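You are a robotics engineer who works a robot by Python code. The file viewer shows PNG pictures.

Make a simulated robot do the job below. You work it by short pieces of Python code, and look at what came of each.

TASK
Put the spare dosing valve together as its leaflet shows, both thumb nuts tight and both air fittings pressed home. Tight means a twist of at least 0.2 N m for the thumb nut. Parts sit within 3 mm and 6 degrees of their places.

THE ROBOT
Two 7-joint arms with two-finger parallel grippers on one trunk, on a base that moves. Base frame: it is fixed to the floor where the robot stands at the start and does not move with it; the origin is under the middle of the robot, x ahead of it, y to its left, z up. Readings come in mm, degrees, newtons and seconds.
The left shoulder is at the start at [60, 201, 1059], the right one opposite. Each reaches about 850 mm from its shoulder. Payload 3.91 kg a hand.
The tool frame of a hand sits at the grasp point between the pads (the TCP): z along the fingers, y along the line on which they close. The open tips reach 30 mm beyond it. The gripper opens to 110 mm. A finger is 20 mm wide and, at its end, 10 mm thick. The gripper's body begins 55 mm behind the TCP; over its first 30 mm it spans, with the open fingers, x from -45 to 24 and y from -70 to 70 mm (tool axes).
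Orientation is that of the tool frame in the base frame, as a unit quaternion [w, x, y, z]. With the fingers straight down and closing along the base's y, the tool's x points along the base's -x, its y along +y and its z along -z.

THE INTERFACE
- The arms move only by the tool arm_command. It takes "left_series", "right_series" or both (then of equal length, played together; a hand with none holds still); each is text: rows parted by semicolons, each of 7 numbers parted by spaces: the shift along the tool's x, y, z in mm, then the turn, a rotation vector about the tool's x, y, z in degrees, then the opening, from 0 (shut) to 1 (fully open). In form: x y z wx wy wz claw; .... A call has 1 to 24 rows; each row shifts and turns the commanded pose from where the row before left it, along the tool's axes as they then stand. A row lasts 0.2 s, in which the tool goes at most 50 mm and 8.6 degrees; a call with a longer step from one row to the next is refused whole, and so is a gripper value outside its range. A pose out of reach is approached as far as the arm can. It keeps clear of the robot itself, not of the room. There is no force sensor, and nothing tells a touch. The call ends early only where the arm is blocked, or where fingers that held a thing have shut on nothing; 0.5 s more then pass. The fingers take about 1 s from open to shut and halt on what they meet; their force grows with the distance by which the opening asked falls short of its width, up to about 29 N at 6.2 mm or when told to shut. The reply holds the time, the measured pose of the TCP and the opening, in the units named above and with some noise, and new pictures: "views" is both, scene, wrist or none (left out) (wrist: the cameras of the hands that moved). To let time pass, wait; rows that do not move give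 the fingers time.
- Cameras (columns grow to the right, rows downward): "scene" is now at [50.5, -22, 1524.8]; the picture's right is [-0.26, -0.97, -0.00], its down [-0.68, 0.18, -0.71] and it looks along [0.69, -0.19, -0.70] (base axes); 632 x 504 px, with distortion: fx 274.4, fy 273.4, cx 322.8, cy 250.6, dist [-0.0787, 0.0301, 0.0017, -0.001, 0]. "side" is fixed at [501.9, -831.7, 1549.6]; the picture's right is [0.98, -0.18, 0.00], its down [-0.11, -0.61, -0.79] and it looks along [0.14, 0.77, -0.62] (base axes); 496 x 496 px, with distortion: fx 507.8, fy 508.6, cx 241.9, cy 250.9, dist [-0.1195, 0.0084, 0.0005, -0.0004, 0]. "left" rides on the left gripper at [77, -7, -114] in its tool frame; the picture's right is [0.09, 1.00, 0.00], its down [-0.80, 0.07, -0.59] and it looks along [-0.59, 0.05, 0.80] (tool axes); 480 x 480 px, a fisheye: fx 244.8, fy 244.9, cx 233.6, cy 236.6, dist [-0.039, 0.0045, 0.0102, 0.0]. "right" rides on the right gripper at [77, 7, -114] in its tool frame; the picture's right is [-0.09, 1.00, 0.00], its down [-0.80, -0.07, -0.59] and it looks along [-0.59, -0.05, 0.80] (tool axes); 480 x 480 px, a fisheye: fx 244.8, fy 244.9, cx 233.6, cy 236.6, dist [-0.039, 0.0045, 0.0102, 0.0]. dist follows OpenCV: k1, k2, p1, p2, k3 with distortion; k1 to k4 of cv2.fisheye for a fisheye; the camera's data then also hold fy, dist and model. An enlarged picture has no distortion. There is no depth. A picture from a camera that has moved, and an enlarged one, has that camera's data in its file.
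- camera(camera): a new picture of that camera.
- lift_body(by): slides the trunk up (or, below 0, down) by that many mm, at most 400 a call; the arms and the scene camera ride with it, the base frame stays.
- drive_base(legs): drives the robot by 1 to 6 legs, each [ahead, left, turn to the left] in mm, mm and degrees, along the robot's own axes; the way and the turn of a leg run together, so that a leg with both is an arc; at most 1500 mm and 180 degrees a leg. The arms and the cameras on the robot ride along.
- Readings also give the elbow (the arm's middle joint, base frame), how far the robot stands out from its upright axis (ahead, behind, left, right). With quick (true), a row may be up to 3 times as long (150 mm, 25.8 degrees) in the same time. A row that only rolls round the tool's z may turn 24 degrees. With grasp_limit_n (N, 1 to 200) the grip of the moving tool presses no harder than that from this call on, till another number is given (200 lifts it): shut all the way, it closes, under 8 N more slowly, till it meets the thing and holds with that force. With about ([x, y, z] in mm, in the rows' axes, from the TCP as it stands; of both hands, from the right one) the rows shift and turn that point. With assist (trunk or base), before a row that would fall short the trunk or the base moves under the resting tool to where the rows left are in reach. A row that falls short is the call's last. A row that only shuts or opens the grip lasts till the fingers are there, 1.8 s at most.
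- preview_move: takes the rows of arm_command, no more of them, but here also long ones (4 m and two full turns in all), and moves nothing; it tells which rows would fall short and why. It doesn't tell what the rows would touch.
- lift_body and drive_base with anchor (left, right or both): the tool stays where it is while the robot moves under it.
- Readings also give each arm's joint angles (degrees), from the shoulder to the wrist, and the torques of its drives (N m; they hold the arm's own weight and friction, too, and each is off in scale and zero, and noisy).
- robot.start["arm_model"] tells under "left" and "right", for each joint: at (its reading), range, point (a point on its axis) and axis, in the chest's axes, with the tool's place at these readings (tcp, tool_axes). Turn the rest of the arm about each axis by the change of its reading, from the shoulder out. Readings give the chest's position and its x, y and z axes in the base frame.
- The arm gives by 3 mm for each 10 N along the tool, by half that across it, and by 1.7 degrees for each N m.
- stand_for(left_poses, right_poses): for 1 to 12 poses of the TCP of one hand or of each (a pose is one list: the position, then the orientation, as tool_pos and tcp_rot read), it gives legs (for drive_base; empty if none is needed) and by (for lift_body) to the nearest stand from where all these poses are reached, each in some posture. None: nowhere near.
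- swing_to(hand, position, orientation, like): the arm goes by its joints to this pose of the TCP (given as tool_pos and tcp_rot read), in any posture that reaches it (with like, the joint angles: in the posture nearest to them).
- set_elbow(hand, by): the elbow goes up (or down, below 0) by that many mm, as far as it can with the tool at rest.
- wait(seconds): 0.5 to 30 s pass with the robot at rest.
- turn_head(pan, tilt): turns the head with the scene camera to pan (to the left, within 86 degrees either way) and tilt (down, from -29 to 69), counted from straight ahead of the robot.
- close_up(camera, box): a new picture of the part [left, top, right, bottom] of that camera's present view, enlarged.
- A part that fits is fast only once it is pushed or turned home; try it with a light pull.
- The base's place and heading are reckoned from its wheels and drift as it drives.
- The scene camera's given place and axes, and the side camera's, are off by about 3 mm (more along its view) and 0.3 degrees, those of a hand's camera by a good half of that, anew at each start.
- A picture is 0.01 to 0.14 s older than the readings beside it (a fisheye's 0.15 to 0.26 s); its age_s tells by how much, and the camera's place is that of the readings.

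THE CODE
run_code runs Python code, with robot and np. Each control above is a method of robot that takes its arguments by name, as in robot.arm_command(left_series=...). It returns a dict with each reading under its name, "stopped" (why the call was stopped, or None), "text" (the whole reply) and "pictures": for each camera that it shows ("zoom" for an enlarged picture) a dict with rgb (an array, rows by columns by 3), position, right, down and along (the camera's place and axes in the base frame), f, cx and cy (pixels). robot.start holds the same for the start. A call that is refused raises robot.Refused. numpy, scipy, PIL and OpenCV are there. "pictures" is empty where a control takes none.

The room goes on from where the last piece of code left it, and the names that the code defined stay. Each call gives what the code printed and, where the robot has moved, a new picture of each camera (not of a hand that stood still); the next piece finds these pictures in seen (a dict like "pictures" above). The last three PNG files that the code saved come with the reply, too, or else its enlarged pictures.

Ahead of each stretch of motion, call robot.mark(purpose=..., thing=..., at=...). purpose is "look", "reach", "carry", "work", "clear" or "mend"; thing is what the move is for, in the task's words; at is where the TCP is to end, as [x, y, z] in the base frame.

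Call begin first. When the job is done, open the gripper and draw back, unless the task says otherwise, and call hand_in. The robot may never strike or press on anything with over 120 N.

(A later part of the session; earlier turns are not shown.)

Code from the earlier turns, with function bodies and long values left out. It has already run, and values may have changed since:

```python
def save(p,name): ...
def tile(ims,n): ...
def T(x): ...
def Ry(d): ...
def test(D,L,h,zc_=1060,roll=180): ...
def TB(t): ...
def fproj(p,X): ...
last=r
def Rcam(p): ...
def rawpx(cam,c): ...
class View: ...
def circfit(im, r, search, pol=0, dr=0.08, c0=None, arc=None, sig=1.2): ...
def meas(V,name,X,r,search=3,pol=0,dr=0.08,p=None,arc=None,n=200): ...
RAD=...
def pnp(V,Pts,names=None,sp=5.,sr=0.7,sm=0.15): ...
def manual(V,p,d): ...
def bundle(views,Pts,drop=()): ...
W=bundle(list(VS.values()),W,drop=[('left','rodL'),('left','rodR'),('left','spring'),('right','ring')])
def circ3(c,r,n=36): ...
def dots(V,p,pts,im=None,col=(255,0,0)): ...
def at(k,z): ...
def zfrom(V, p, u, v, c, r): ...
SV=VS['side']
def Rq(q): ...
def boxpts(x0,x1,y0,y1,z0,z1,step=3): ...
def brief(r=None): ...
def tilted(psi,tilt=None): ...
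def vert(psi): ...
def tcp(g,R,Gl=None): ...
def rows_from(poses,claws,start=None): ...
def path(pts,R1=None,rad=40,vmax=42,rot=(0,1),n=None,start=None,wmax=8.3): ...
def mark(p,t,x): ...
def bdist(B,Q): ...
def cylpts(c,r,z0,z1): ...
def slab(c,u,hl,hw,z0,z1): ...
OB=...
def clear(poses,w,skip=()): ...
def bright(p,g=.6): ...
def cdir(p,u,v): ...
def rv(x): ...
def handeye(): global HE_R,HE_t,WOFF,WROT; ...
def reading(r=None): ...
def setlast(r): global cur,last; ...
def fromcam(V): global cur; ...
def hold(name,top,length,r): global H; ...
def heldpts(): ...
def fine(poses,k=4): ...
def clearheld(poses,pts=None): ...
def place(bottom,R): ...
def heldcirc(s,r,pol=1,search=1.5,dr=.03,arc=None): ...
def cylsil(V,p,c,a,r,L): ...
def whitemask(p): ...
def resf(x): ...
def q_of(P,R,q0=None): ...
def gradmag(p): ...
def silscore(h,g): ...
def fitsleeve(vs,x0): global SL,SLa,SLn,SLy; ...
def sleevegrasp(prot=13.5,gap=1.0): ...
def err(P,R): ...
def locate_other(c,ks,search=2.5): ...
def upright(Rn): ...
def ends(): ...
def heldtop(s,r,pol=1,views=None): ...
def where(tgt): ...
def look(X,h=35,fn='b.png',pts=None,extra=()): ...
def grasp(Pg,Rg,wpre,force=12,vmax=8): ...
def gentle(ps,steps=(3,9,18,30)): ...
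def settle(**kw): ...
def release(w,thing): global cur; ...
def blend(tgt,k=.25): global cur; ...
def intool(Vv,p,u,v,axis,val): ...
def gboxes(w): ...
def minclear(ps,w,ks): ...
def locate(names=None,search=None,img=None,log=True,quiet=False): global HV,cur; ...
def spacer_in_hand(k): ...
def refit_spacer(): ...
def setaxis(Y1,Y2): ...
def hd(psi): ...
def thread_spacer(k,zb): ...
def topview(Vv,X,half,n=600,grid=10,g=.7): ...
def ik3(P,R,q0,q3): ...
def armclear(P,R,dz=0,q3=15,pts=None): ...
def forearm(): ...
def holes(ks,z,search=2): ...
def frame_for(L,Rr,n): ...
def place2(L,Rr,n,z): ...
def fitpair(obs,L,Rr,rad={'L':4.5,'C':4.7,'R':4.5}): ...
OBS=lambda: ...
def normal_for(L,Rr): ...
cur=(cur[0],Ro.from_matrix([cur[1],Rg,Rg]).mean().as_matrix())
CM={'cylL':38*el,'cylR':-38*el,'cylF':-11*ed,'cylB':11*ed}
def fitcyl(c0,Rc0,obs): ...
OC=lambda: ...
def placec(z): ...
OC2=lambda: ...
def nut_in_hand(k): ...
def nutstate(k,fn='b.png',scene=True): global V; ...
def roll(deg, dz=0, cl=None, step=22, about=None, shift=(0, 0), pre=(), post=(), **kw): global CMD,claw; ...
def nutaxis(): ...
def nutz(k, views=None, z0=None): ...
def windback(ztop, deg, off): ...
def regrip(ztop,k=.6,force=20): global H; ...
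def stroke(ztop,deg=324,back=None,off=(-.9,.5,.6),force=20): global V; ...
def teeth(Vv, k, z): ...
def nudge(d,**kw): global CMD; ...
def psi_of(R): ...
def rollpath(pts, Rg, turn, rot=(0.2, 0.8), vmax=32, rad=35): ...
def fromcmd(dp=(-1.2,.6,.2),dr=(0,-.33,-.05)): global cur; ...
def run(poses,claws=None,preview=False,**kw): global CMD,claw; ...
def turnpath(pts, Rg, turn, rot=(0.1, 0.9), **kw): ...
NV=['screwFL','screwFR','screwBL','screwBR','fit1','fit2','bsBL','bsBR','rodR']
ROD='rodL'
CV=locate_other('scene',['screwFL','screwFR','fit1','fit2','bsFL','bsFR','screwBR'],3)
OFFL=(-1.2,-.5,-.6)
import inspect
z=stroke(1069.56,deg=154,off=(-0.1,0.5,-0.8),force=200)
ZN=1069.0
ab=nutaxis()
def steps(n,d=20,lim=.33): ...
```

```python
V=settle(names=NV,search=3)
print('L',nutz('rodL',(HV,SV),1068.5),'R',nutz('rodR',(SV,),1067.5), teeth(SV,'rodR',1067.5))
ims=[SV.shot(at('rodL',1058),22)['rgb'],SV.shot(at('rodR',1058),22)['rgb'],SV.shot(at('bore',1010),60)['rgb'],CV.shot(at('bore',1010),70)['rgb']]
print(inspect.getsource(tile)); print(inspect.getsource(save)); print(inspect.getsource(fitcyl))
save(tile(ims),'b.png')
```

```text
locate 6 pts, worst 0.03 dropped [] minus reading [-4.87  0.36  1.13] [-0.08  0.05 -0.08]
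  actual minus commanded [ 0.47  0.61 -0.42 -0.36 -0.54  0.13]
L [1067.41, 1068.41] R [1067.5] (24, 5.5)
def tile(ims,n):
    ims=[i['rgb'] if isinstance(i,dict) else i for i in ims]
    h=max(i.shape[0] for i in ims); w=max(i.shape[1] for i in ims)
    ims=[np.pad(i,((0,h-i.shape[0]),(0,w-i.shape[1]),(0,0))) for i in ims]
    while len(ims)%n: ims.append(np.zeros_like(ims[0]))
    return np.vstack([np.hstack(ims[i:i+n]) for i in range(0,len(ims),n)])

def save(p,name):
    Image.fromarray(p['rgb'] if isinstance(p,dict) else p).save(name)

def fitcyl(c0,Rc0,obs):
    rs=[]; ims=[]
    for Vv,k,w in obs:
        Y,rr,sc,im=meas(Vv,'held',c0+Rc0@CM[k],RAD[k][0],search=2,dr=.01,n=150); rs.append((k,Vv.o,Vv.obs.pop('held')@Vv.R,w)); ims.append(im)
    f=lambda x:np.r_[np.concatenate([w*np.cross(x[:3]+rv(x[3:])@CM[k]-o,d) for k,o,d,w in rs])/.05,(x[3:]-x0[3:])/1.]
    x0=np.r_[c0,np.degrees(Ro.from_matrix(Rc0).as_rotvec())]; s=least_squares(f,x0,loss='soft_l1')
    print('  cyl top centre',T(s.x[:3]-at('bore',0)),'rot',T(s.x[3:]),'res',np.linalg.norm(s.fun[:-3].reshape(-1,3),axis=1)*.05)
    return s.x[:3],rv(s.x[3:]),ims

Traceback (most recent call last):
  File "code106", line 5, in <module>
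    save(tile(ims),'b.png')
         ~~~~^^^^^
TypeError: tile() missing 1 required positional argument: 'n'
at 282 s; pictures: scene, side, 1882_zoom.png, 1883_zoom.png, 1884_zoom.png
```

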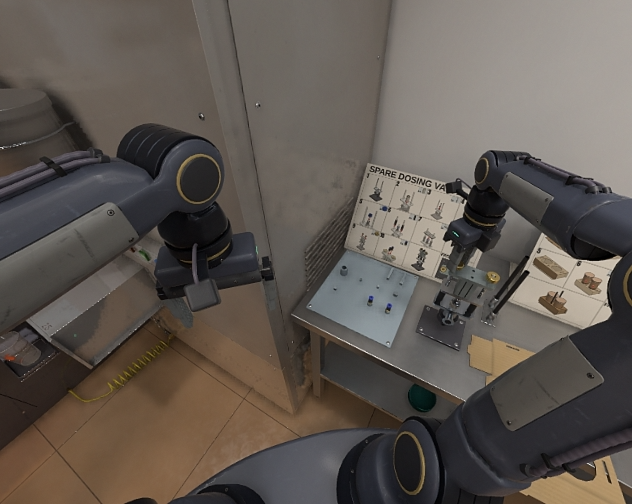

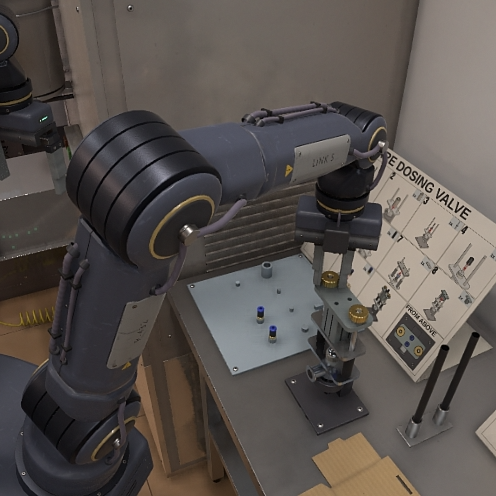

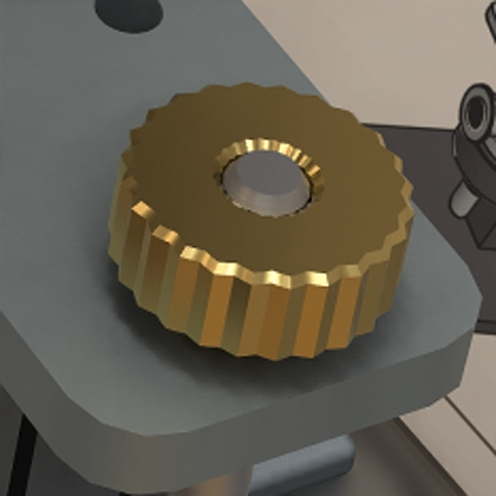

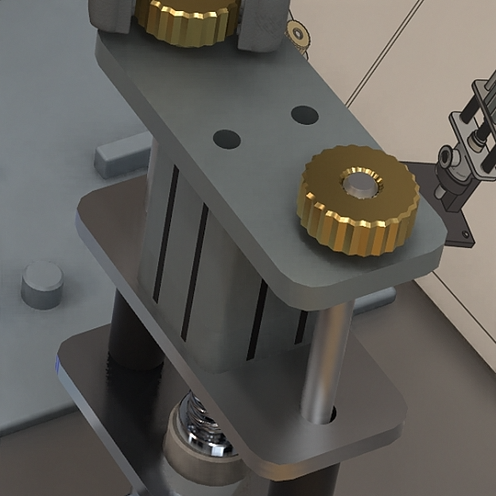

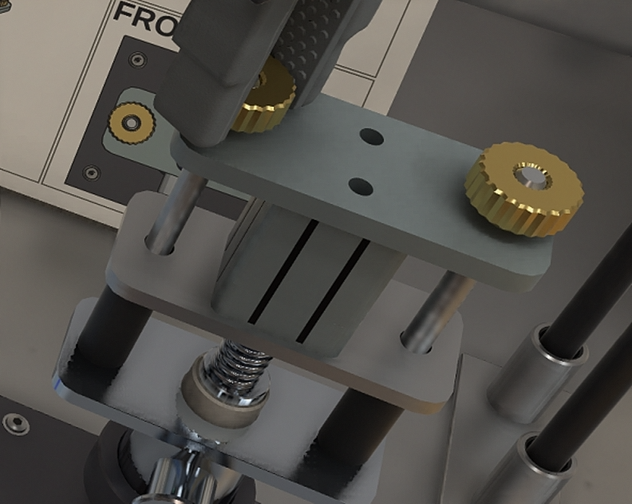

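```python
print(CM, RAD['cylF'])
try:
    CV=locate_other('scene',['screwFL','screwFR','screwBL','screwBR','fit1','fit2','bsBL','bsBR','rodR'],3)
except Exception as e: print('cv',e)
c,Rc,ims=fitcyl(at('bore',1052.2),np.eye(3),[(SV,'cylF',1),(SV,'cylB',1),(CV,'cylF',1),(CV,'cylB',1)])
print(T(W['portF']-at('bore',0)),T(W['portB']-at('bore',0)))
print(list(W.keys()))
save(tile(ims,2),'b.png')
```

```text
{'cylL': array([-7.52, 37.25,  0.  ]), 'cylR': array([  7.52, -37.25,  -0.  ]), 'cylF': array([-10.78,  -2.18,  -0.  ]), 'cylB': array([10.78,  2.18,  0.  ])} (3.3, 1)
scene [ 0.06 -0.16  0.04  0.01  0.01  0.01] {'screwFL': 0.01, 'screwFR': 0.0, 'screwBL': 0.03, 'screwBR': 0.02, 'fit1': 0.05, 'fit2': 0.03, 'bsBL': 0.01, 'bsBR': 0.03, 'rodR': 0.05}
  cyl top centre [   0.17   -0.46 1051.91] rot [ 0.    0.22 -0.24] res [0.01 0.01 0.01 0.01]
[ -11.59    0.11 1052.1 ] [  10.41    0.11 1052.1 ]
['screwFL', 'screwFR', 'nut1', 'nut2', 'sleeve', 'fit1', 'fit2', 'ring', 'spring', 'sp1', 'sp2', 'needle', 'cylL', 'cylR', 'cylF', 'cylB', 'plL', 'plC', 'plR', 'rodL', 'rodR', 'bsFL', 'bsFR', 'bore', 'slv', 'bsBL', 'bsBR', 'stem', 'cylC', 'plM', 'screwBR', 'screwBL', 'portF', 'portB']
at 282 s; pictures: b.png
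```

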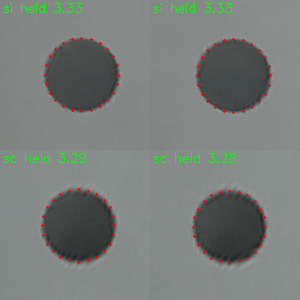

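```python
mark('work','thumb nut',at('rodL',1085.0))
windback(1068.4,last['right_joint angles'][6]+163-5,(-0.3,0.6,-0.4)); V=settle(names=NV,search=3,quiet=True); print('  axis off',T(cur[0]+cur[1]@[0,0,22]-at(ROD,1063.4)))
regrip(1068.4,k=.6,force=200); ab=nutaxis(); print(ab); ZN=1068.2
steps(7,22,.25)
print(nutz('rodL',(SV,),1068.0))
```

```text
t 286.5 stopped None pos [730.7, -319.3, 1083.5] w 33.5 q [23.1, 3.6, 1.6, 91.1, -18.8, 78.4, -163.2] tau [-3.08, -6.16, 2.45, -4.43, -0.15, 0.02, 0.04] chest z 1039.5 elbow [ 377. -588. 1356.]
  actual minus commanded [ 0.27 -0.02 -0.14 -0.03 -0.13  0.06]
  axis off [ 0.41 -0.56  0.26]
t 287.8 stopped None pos [729.1, -319.5, 1084.2] w 25.9 q [23.0, 3.6, 1.6, 91.2, -18.8, 78.6, -162.8] tau [-3.21, -6.45, 2.7, -4.21, 0.04, -0.13, 0.08] chest z 1039.5 elbow [ 377. -588. 1356.]
  nut in tool [ 0.44 -0.04 17.29]
[ 0.49 -0.02 22.29]
t 288.5 stopped None pos [729.0, -319.4, 1084.1] w 25.9 q [22.1, 3.6, 0.8, 91.3, -18.9, 78.4, -141.0] tau [-3.27, -5.83, 2.69, -4.54, 0.22, -0.08, 0.14] chest z 1039.5 elbow [ 376. -588. 1352.]
   tau7 0.14 teeth (24, 5.7)
t 289.2 stopped None pos [729.0, -319.3, 1084.1] w 25.9 q [21.3, 3.5, -0.1, 91.3, -18.7, 78.3, -118.9] tau [-3.69, -5.67, 2.99, -4.56, 0.39, -0.08, 0.15] chest z 1039.5 elbow [ 376. -588. 1352.]
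   tau7 0.15 teeth (20, 2.6)
t 289.7 stopped None pos [729.1, -319.2, 1084.0] w 25.9 q [20.6, 3.5, -1.0, 91.4, -18.6, 78.1, -97.5] tau [-3.08, -6.27, 1.97, -4.64, -0.13, -0.15, 0.16] chest z 1039.5 elbow [ 376. -588. 1352.]
   tau7 0.16 teeth (23, 4.2)
t 290.4 stopped None pos [729.1, -319.2, 1083.9] w 25.9 q [19.9, 3.4, -1.8, 91.5, -18.5, 78.0, -75.1] tau [-2.88, -6.4, 1.3, -4.64, -0.26, -0.34, 0.15] chest z 1039.5 elbow [ 373. -591. 1354.]
   tau7 0.15 teeth (24, 12.0)
t 291.0 stopped None pos [729.2, -318.3, 1085.0] w 25.8 q [19.0, 3.6, -2.6, 91.3, -18.6, 78.2, -53.4] tau [-2.53, -5.73, 1.78, -4.75, 0.08, 0.06, 0.17] chest z 1039.5 elbow [ 379. -592. 1353.]
   tau7 0.17 teeth (24, 14.4)
t 291.7 stopped None pos [728.7, -318.6, 1083.6] w 25.6 q [18.3, 3.6, -3.5, 91.2, -18.4, 78.2, -31.7] tau [-2.85, -5.98, 1.36, -4.93, -0.28, -0.16, 0.2] chest z 1039.5 elbow [ 375. -591. 1355.]
   tau7 0.2 teeth (24, 0.6)
t 292.3 stopped None pos [728.8, -318.5, 1083.5] w 25.6 q [17.5, 3.6, -4.4, 91.2, -18.3, 78.2, -9.6] tau [-2.79, -5.86, 1.22, -4.94, -0.2, -0.1, 0.23] chest z 1039.5 elbow [ 375. -591. 1355.]
   tau7 0.23 teeth (24, 6.6)
[1068.07]
at 292 s; pictures: scene, right, side, 1932_zoom.png, 1934_zoom.png, 1935_zoom.png
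```

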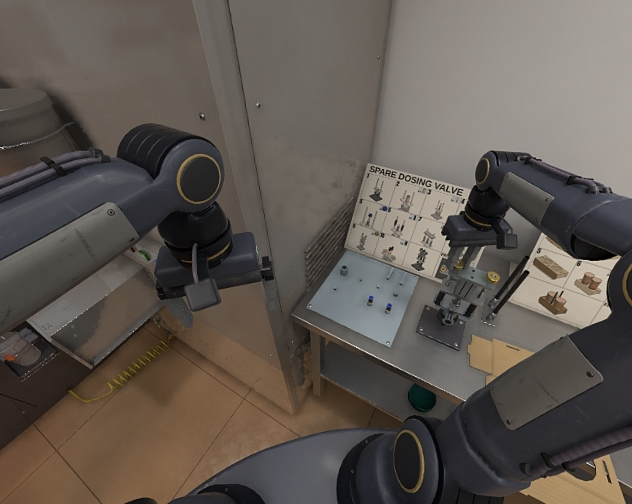

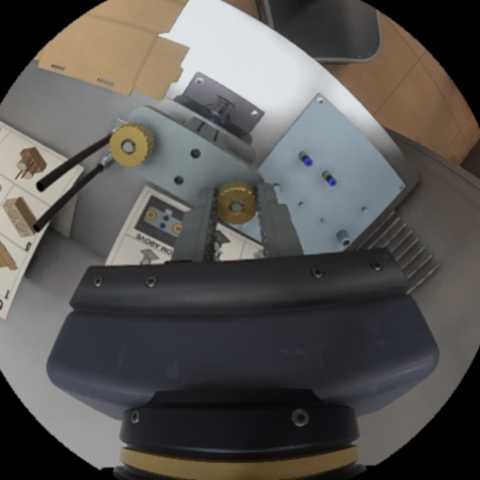

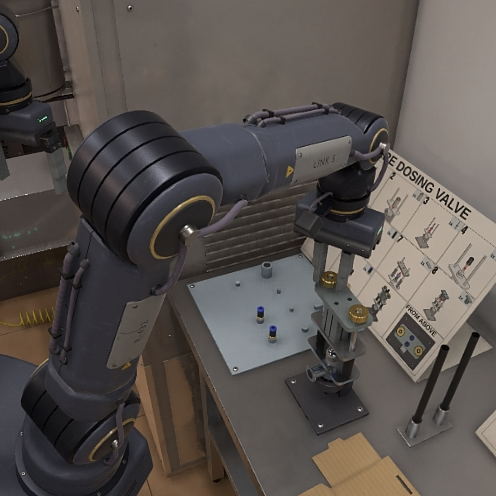

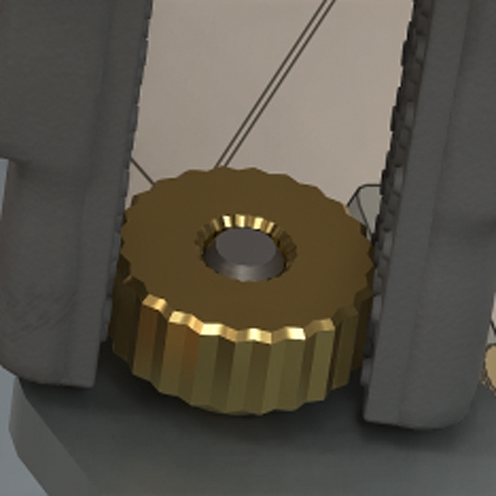

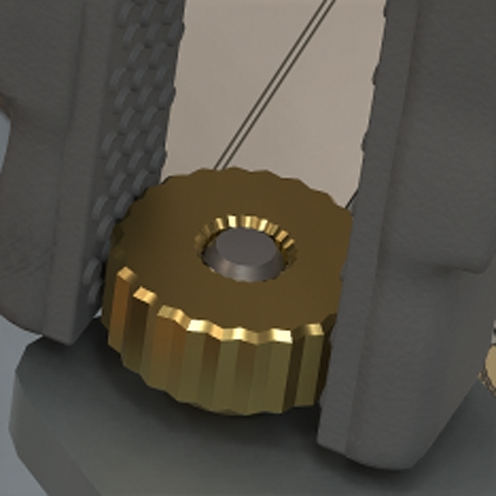

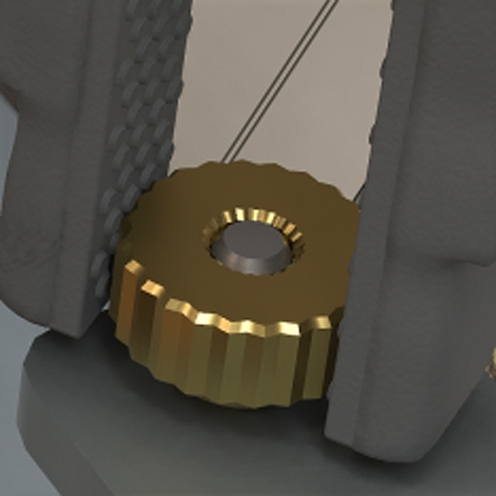

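```python
ZN=1067.9
steps(7,22,.40)
print(nutz('rodL',(SV,),1067.8))
```

```text
t 293.3 stopped None pos [729.2, -318.5, 1083.6] w 25.5 q [16.7, 3.6, -5.2, 91.2, -18.2, 78.2, 11.7] tau [-2.51, -7.39, 1.47, -4.78, -0.35, 0.18, 0.3] chest z 1039.5 elbow [ 375. -591. 1355.]
   tau7 0.3 teeth (24, 5.9)
t 293.9 stopped None pos [729.4, -318.2, 1084.5] w 25.4 q [15.8, 3.5, -6.0, 91.1, -18.3, 78.4, 34.2] tau [-2.41, -7.06, 1.63, -5.0, -0.42, -0.17, 0.17] chest z 1039.5 elbow [ 374. -590. 1353.]
   tau7 0.17 teeth (24, 6.5)
t 294.7 stopped None pos [729.1, -318.3, 1084.7] w 25.6 q [15.1, 3.3, -6.8, 91.3, -18.1, 78.2, 56.4] tau [-2.42, -6.71, 0.64, -4.17, -0.45, 0.28, 0.17] chest z 1039.5 elbow [ 375. -593. 1353.]
   tau7 0.17 teeth (21, 5.6)
t 295.5 stopped None pos [729.5, -318.5, 1084.9] w 25.7 q [14.3, 3.3, -7.6, 91.3, -18.3, 78.1, 78.2] tau [-2.36, -6.46, 1.15, -3.84, -0.28, 0.37, 0.25] chest z 1039.5 elbow [ 375. -593. 1353.]
   tau7 0.25 teeth (24, 6.9)
t 296.3 stopped None pos [728.4, -319.8, 1085.5] w 25.4 q [13.6, 3.2, -8.4, 91.4, -18.3, 78.0, 100.0] tau [-2.67, -6.26, 1.26, -3.69, 0.04, 0.45, 0.37] chest z 1039.5 elbow [ 375. -590. 1354.]
   tau7 0.37 teeth (24, 6.2)
t 296.9 stopped None pos [728.2, -319.9, 1085.6] w 25.8 q [12.8, 3.2, -9.1, 91.4, -18.3, 78.2, 122.2] tau [-2.96, -5.4, 1.87, -3.88, 0.1, 0.58, 0.2] chest z 1039.5 elbow [ 373. -590. 1355.]
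   tau7 0.2 teeth (24, 5.6)
t 297.6 stopped None pos [728.4, -320.0, 1085.4] w 26.0 q [12.0, 3.4, -9.9, 91.3, -18.3, 78.2, 144.4] tau [-3.12, -4.63, 1.96, -3.79, 0.1, 0.14, 0.18] chest z 1039.6 elbow [ 375. -591. 1354.]
   tau7 0.18 teeth (24, 5.8)
[1067.84]
at 298 s; pictures: scene, right, side, 1948_zoom.png, 1950_zoom.png, 1951_zoom.png
```

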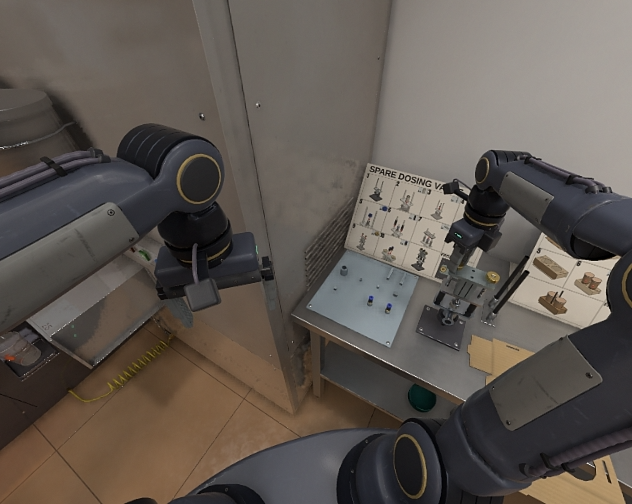

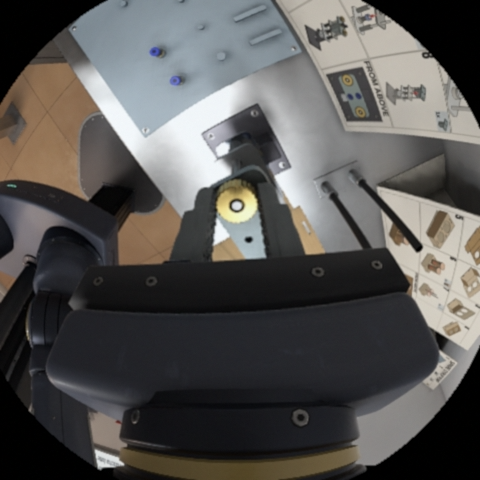

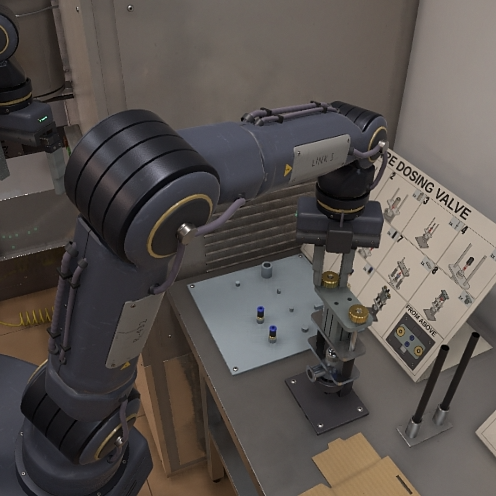

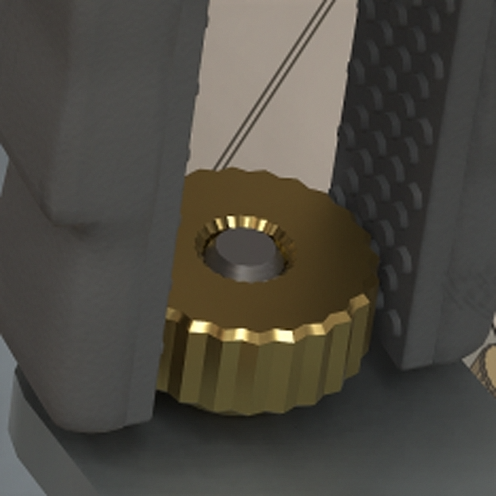

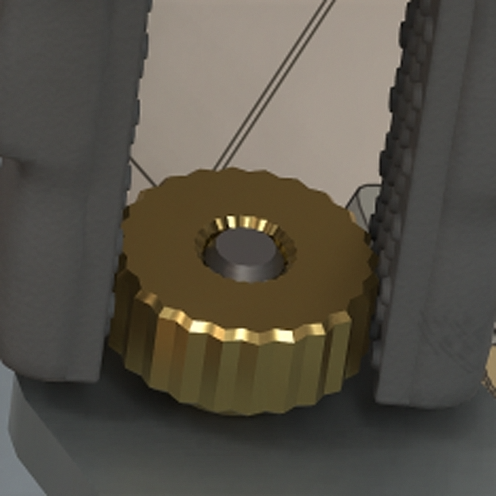

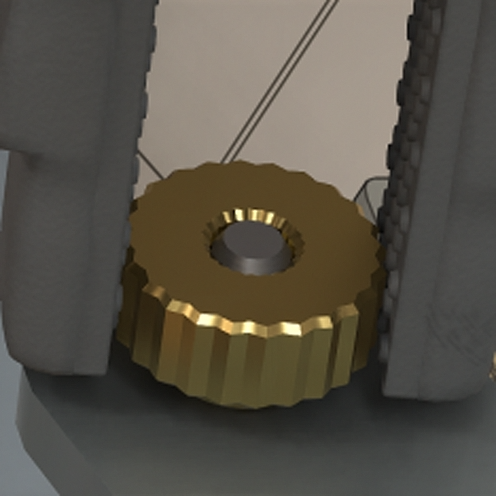

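```python
fromcmd((-.3,.5,-.3),(0,-.3,0)); P,R=cur; print(T(P-at('rodL',0)),psi_of(R))
release(36,'thumb nut')
turn=-130; Rg=tilted(psi_of(R@rv([0,0,turn])),0)
Pg=at('rodR',1084.5)+TB([.5,0,0])
ps=turnpath([at('rodL',1112),at(Pg,1112),Pg],Rg,turn,rot=(0,1),rad=12,vmax=16)
OB['nutL']=OB['nutR']+(W['rodL']-W['rodR'])
print(len(ps)); clear(fine(ps),36)
if minclear(ps,36,['nutL','nutR','head'])>1.5:
    mark('reach','thumb nut',Pg); run(ps,36/110)
    ROD='rodR'; NV=['screwFL','screwFR','screwBL','screwBR','fit1','fit2','bsBL','bsBR','bsFL','bsFR','rodL']
    V=settle(names=NV,search=3); print('  axis off',T(cur[0]+cur[1]@[0,0,22]-at(ROD,1062.5)))
    print('R',nutz('rodR',(SV,),1067.5), teeth(SV,'rodR',1067.5),'L',nutz('rodL',(SV,),1067.8), teeth(SV,'rodL',1067.85))
```

```text
[   0.01   -0.1  1084.96] 60.45424580882461
t 298.7 stopped None pos [727.3, -318.8, 1085.3] w 36.0 q [12.0, 3.4, -9.9, 91.4, -18.3, 78.1, 144.5] tau [-2.9, -5.44, 2.12, -4.36, -0.07, -0.06, 0.03] chest z 1039.5 elbow [ 375. -591. 1354.]
18
  clearance {'head': 2.3, 'nutL': 4.6, 'nutR': 4.6, 'rodR': 13.8, 'rodL': 13.9, 'stem': 53.5}
t 302.8 stopped None pos [745.2, -394.5, 1083.8] w 36.0 q [18.5, -0.5, -15.3, 91.9, -17.1, 77.7, 2.1] tau [-2.65, -5.22, 2.17, -4.26, -0.11, -0.01, 0.07] chest z 1039.5 elbow [ 356. -600. 1354.]
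  locate 7 pts, worst 0.03 dropped ['screwBR', 'bsBL', 'bsBR'] minus reading [-3.74  1.03  1.74] [-0.   -0.14 -0.37]
  actual minus commanded [ 0.2   0.37  0.75 -0.   -0.21 -0.09]
  axis off [ 0.97 -0.13  1.04]
R [1067.59] (24, 5.2) L [1067.94] (24, 6.0)
at 303 s; pictures: scene, right, side, 1968_zoom.png, 1969_zoom.png, 1970_zoom.png
```

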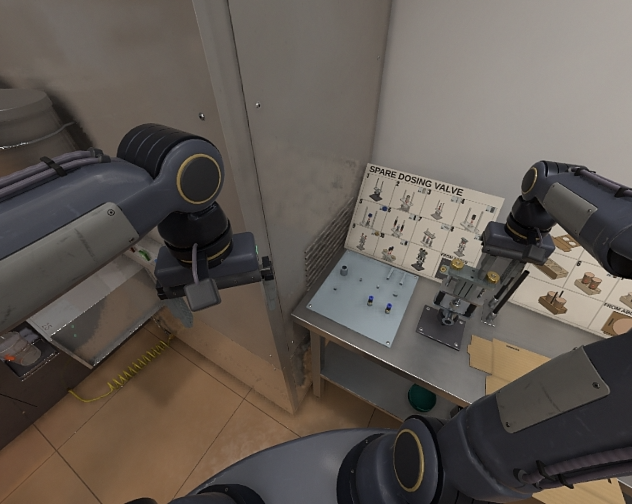

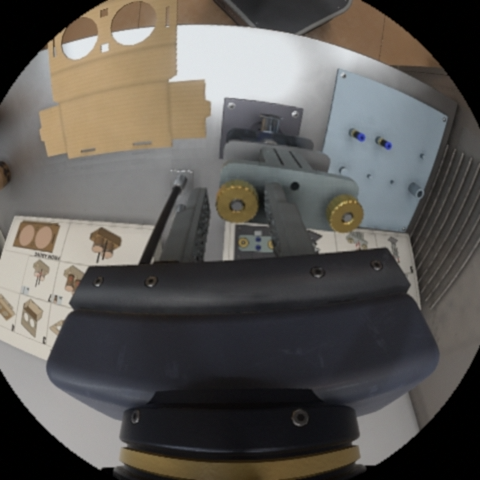

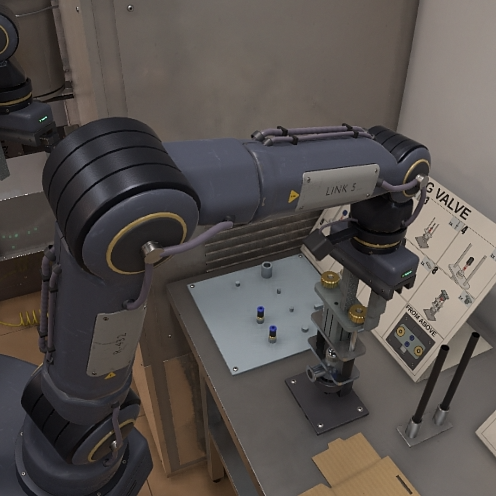

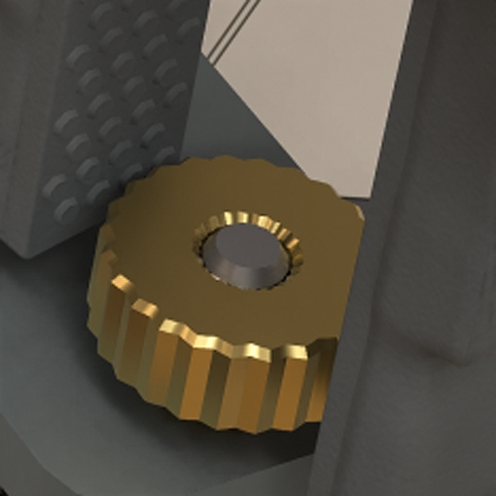

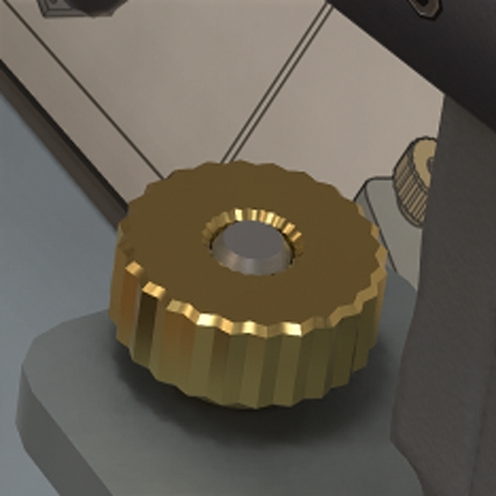

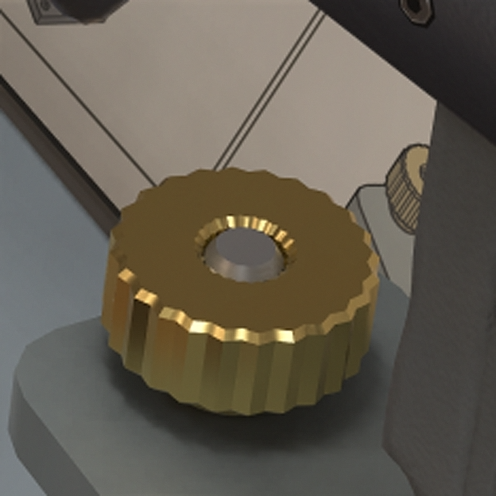

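```python
mark('work','thumb nut',at('rodR',1085))
regrip(1067.55,k=.7,force=200); ab=nutaxis(); print(ab); ZN=1067.5
ph=teeth(SV,ROD,ZN)[1]; still=0; print(ph)
for i in range(8):
    r=roll(10,dz=0.0,about=ab); tq=r['right_joint torques'][6]; n_,p2=teeth(SV,ROD,ZN); d=(p2-ph+2.5)%15-2.5; ph=p2
    print('   tau7',tq,'teeth',n_,p2,'moved',round(d,1))
    still=still+1 if d<2 else 0
    if still>=2 or tq>.42 or r['stopped']: break
print(nutz('rodR',(SV,),1067.5))
```

```text
t 304.0 stopped None pos [744.5, -393.2, 1085.6] w 26.0 q [18.5, -0.8, -15.3, 92.3, -17.1, 77.2, 2.2] tau [-1.6, -4.95, 0.84, -3.49, -0.08, 0.27, 0.0] chest z 1039.6 elbow [ 355. -601. 1357.]
  nut in tool [ 0.88 -0.24 18.21]
[ 0.91 -0.25 23.21]
5.5
t 304.7 stopped None pos [744.3, -393.3, 1085.6] w 26.0 q [18.5, -0.8, -15.2, 92.3, -17.1, 77.4, 11.6] tau [-1.86, -4.79, 1.1, -4.79, -0.14, 0.0, 0.22] chest z 1039.5 elbow [ 355. -601. 1357.]
   tau7 0.22 teeth 24 5.5 moved 0.0
t 305.5 stopped None pos [744.1, -393.4, 1085.6] w 25.7 q [18.5, -0.7, -15.1, 92.3, -17.2, 77.5, 21.9] tau [-1.63, -5.14, 0.88, -4.83, -0.22, -0.15, 0.26] chest z 1039.5 elbow [ 352. -602. 1357.]
   tau7 0.26 teeth 24 5.6 moved 0.1
[1067.51]
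at 305 s; pictures: scene, right, side, 1986_zoom.png, 1988_zoom.png, 1989_zoom.png
```

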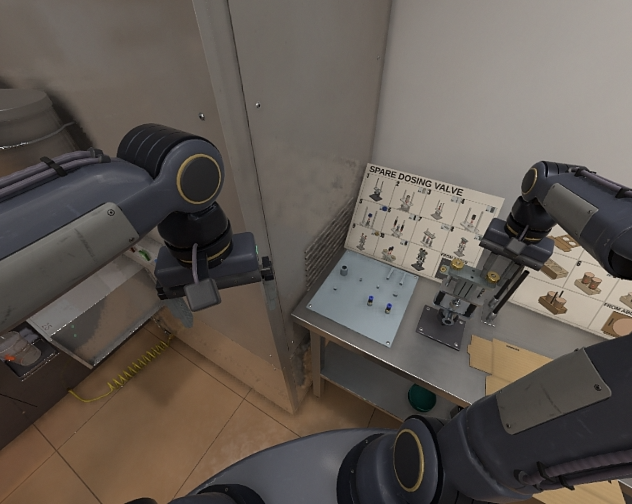

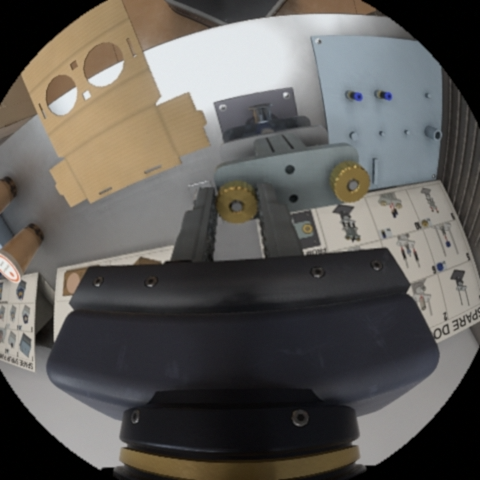

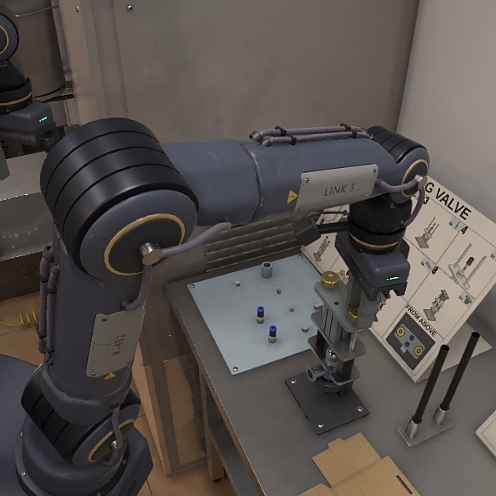

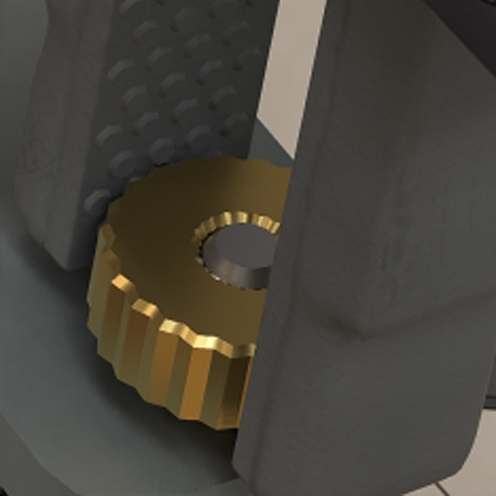

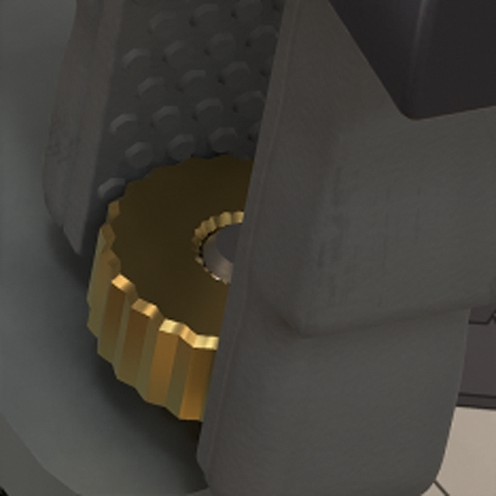

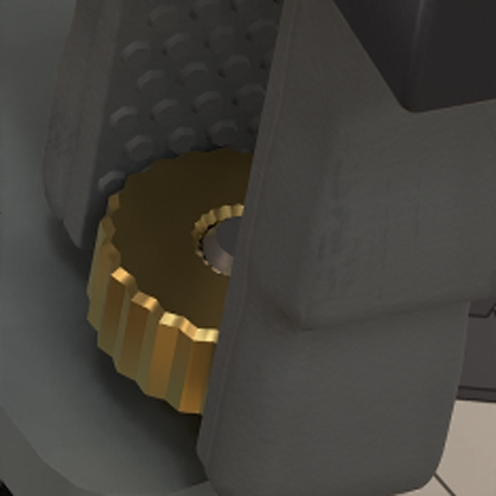

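```python
V=settle(names=NV,search=3,quiet=True); print('rest tau7',last['right_joint torques'][6],'hand teeth',teeth(HV,ROD,ZN))
for i in range(5):
    r=roll(5,dz=0.0,about=ab); tq=r['right_joint torques'][6]
    print('   tau7',tq,'teeth',teeth(SV,ROD,ZN))
    if tq>.40 or r['stopped']: break
V=settle(names=NV,search=3,quiet=True); print('rest tau7',last['right_joint torques'][6],'hand teeth',teeth(HV,ROD,ZN))
```

```text
actual minus commanded [ 0.1   0.61  0.88  0.02 -0.43  0.28]
rest tau7 0.22 hand teeth (24, 5.6)
t 306.5 stopped None pos [744.0, -393.4, 1085.6] w 25.7 q [18.6, -0.8, -15.1, 92.3, -17.2, 77.5, 26.4] tau [-2.43, -5.53, 1.73, -3.94, -0.02, 0.23, 0.36] chest z 1039.5 elbow [ 353. -604. 1356.]
   tau7 0.36 teeth (24, 5.4)
t 307.0 stopped None pos [744.3, -393.4, 1085.6] w 26.1 q [18.6, -0.6, -15.1, 92.1, -17.0, 77.6, 31.4] tau [-1.73, -4.99, 1.18, -4.7, -0.04, 0.07, 0.28] chest z 1039.5 elbow [ 356. -598. 1358.]
   tau7 0.28 teeth (24, 5.5)
t 307.7 stopped None pos [745.0, -393.0, 1084.4] w 26.0 q [18.6, -0.8, -15.0, 92.4, -17.2, 77.4, 36.8] tau [-1.2, -4.56, -0.01, -3.75, -0.3, 0.38, 0.18] chest z 1039.5 elbow [ 353. -603. 1357.]
   tau7 0.18 teeth (25, 5.5)
t 308.2 stopped None pos [744.5, -392.9, 1084.4] w 25.6 q [18.7, -0.8, -15.1, 92.3, -17.0, 77.5, 41.6] tau [-1.03, -5.17, -0.12, -4.88, -0.64, -0.11, 0.2] chest z 1039.5 elbow [ 352. -603. 1359.]
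   tau7 0.2 teeth (25, 5.7)
t 308.8 stopped None pos [745.4, -393.2, 1084.3] w 25.6 q [18.7, -0.7, -15.0, 92.2, -17.2, 77.6, 46.9] tau [-1.37, -5.81, 0.47, -4.12, -0.26, 0.36, 0.13] chest z 1039.5 elbow [ 356. -599. 1360.]
   tau7 0.13 teeth (24, 6.8)
  actual minus commanded [ 0.27  0.76  0.73 -0.05 -0.33  0.01]
rest tau7 0.03 hand teeth (24, 5.6)
at 309 s; pictures: scene, right, side, 2021_zoom.png, 2022_zoom.png, 2023_zoom.png
```

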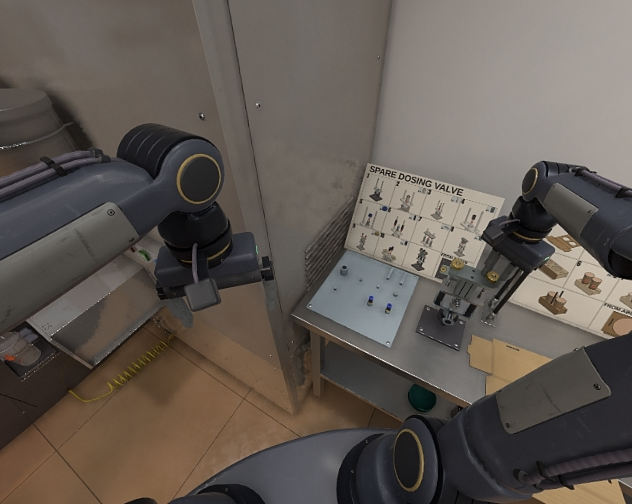

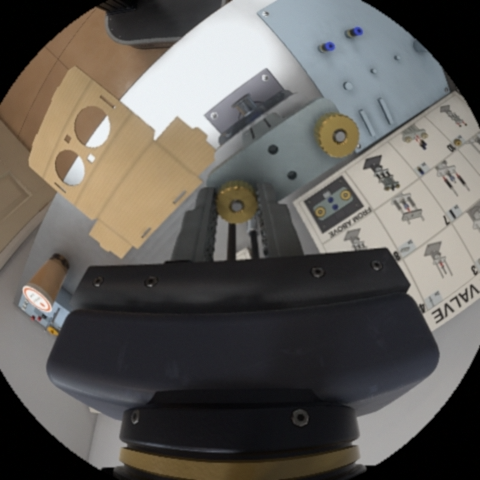

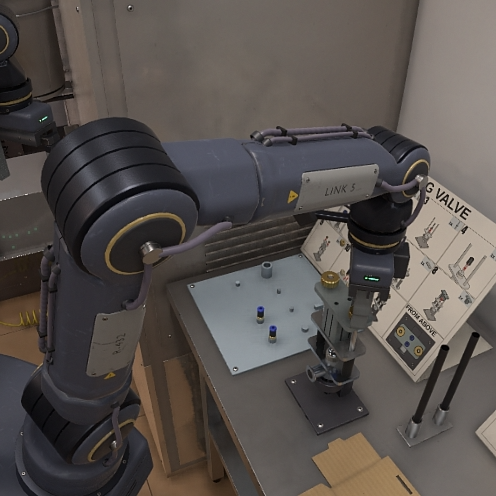

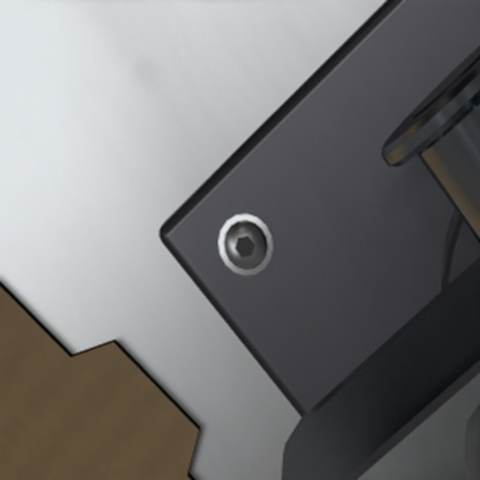

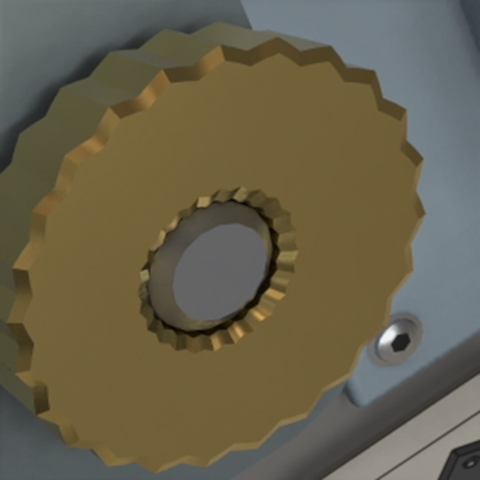

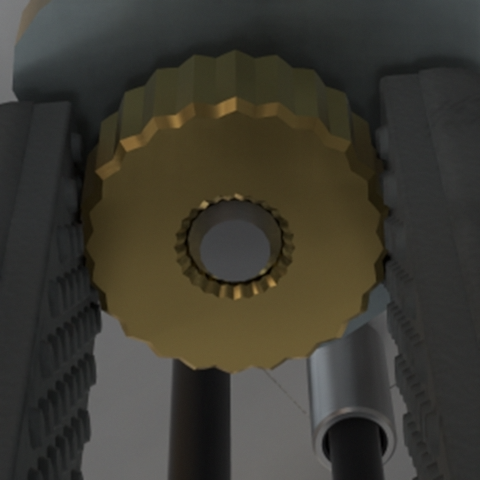

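```python
c,Rc,ims=fitcyl(at('bore',1051.9),np.eye(3),[(HV,'cylF',1),(HV,'cylB',1),(CV,'cylF',1),(CV,'cylB',1),(SV,'cylF',1)])
save(tile(ims,5),'c.png')
def ringpts(X,r): 
    a=np.linspace(0,2*np.pi,16,endpoint=False); return X+r*np.stack([np.cos(a),np.sin(a),0*a],1)
X=at('fit2',850)
p=SV.shot(X,22); p2=CV.shot(X,22); p3=HV.shot(X,22); p4=SV.shot(at('fit1',850),22)
save(tile([bright(p,.7),bright(p2,.7),bright(p3,.7),bright(p4,.7)],2),'b.png')
```

```text
cyl top centre [   0.1    -0.26 1051.83] rot [-0.    0.02 -0.46] res [0.04 0.04 0.03 0.02 0.03]
at 309 s; pictures: c.png, b.png
```

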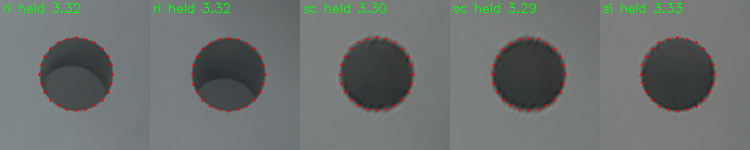

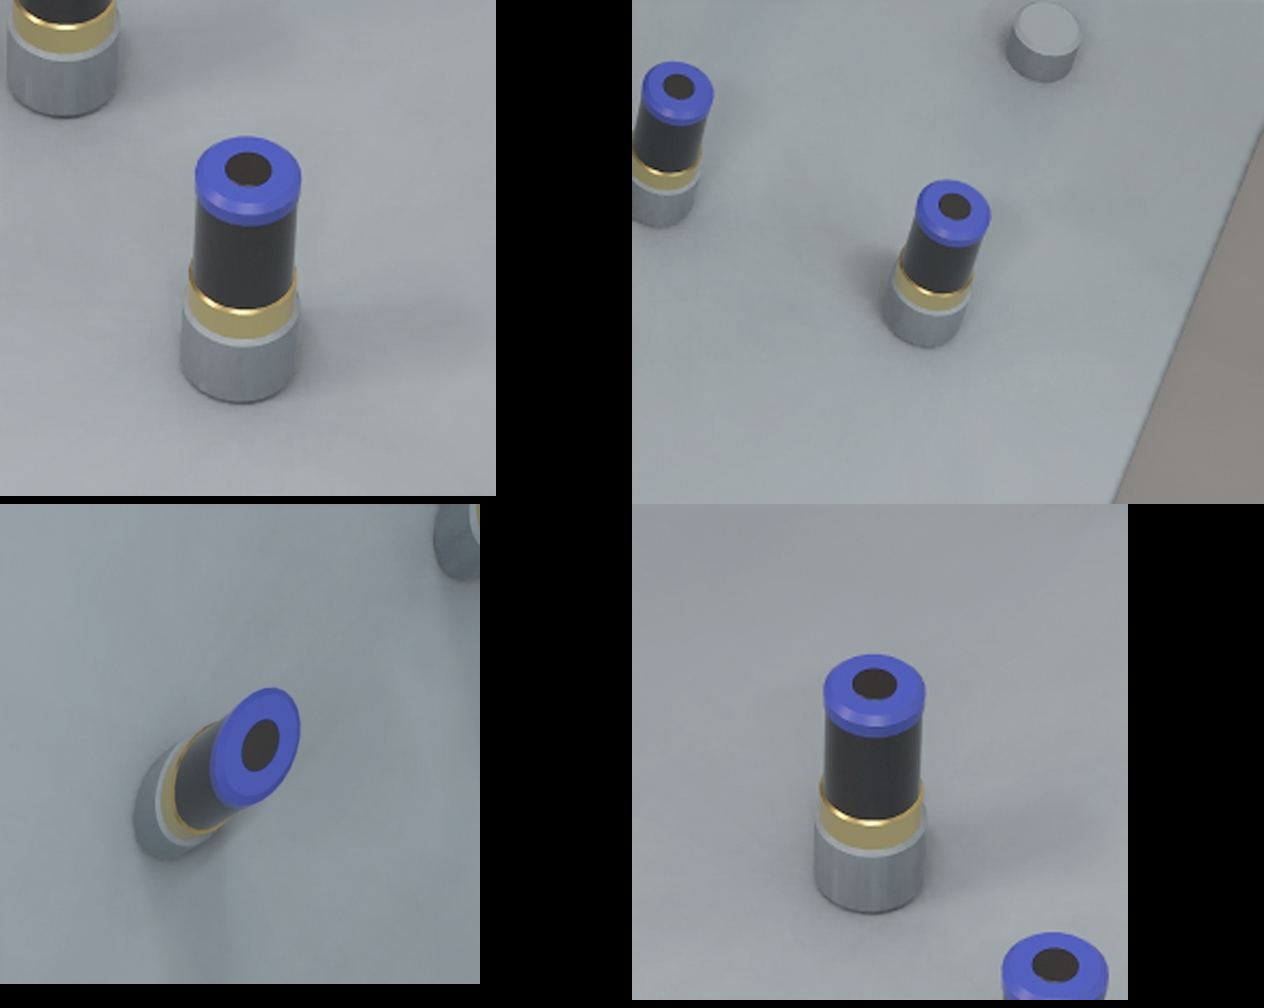

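```python
W['portF']=c+Rc@CM['cylF']; W['portB']=c+Rc@CM['cylB']
print(T(W['portF']),T(W['portB']),psi_of(cur[1]))
RF=tilted(200,0); Pg=at('fit2',875.3)
c0=cur
ps=path([at('rodR',1122),at('fit2',1122)+TB([0,8,0]),at('fit2',930),Pg],RF,rad=45,rot=(.06,.7))
ps=gentle(ps,(5,14))
ws=list(np.interp(np.arange(len(ps)),[0,5,len(ps)-4,len(ps)],[36,36,28,28]))
print(len(ps)); clear(fine(ps),36); print([np.round(T(p-at('bore',0))).tolist() for p,_ in ps])
run(ps,36/110,preview=True)
```

```text
[ 636.6  -494.72 1051.84] [ 658.6  -494.9  1051.83] 145.46931745564143
14
  clearance {'head': 4.6, 'nutR': 4.7, 'fit2': 10.5, 'fit1': 12.4, 'rodR': 12.5, 'mat': 18.0}
[[0.0, -38.0, 1091.0], [0.0, -38.0, 1100.0], [-3.0, -21.0, 1119.0], [-9.0, 19.0, 1122.0], [-15.0, 59.0, 1122.0], [-21.0, 100.0, 1122.0], [-27.0, 139.0, 1116.0], [-30.0, 156.0, 1082.0], [-30.0, 155.0, 1041.0], [-30.0, 153.0, 1000.0], [-30.0, 151.0, 960.0], [-30.0, 150.0, 919.0], [-30.0, 150.0, 889.0], [-30.0, 150.0, 875.0]]
14 every row is in reach
at 309 s; pictures: scene, side
```

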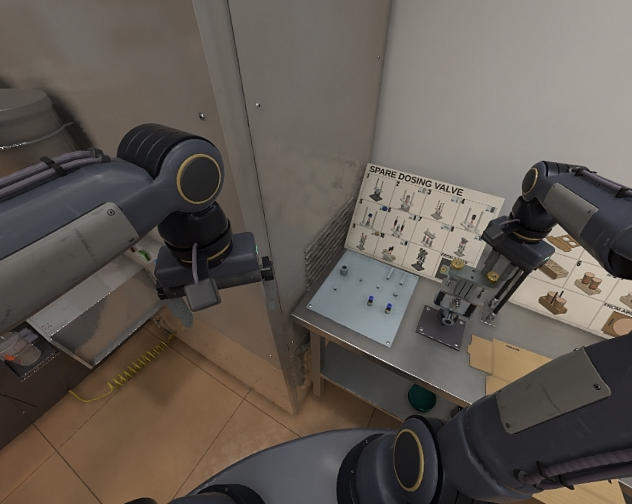

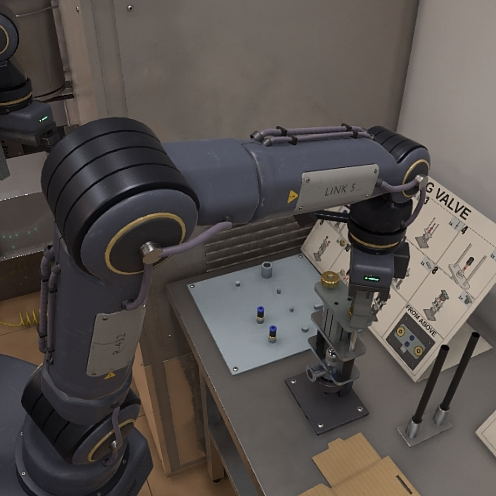

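```python
release(36,'thumb nut'); P,R=cur
pre=[(P+[0,0,s],R) for s in (6,18,31)]
ps=pre+path([at('rodR',1127)+TB([0,12,0]),at('fit2',1127)+TB([0,8,0]),at('fit2',930),Pg],RF,rad=45,rot=(.03,.7),start=pre[-1])
ws=np.interp(np.arange(len(ps)),[0,6,len(ps)-5,len(ps)],[36,36,30,30])
clear(fine(ps),36); print(len(ps))
mark('reach','air fitting',Pg); run(ps,list(ws/110))
V=settle(names=['screwFL','screwFR','screwBL','screwBR','fit1','fit2','bsFL','bsBL','bsFR'],search=4,img='c.png'); err(Pg,RF)
X=at('fit2',850); pts=np.vstack([ringpts(at('fit2',863.28),2.96),ringpts(at('fit2',844.4),6.5)])
look(X,25,pts=pts,extra=[dots(CV,CV.shot(X,25),pts)])
```

```text
t 310.1 stopped None pos [744.1, -394.5, 1084.7] w 35.8 q [18.8, -0.7, -15.1, 92.2, -17.2, 77.7, 47.2] tau [-2.47, -5.01, 2.05, -4.38, -0.04, -0.01, 0.02] chest z 1039.5 elbow [ 351. -603. 1358.]
  clearance {'nutR': 4.7, 'head': 4.8, 'fit2': 10.5, 'fit1': 12.4, 'rodR': 13.9, 'mat': 18.0}
16
t 313.8 stopped None pos [676.7, -214.2, 873.5] w 29.3 q [13.6, 27.8, -1.6, 107.4, -28.0, 42.7, 29.5] tau [-4.13, -8.3, 1.75, -2.35, -0.16, -0.1, 0.07] chest z 1039.8 elbow [ 482. -507. 1306.]
  locate 5 pts, worst 0.03 dropped [] minus reading [-3.48  0.14  0.36] [ 0.03 -0.06 -0.27]
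  actual minus commanded [ 0.99  1.67 -1.07  0.1  -0.5   0.12]
  pose error [-0.45  1.12 -1.44] [ 0.16 -0.17  0.1 ]
at 314 s; pictures: scene, right, side, c.png, b.png
```

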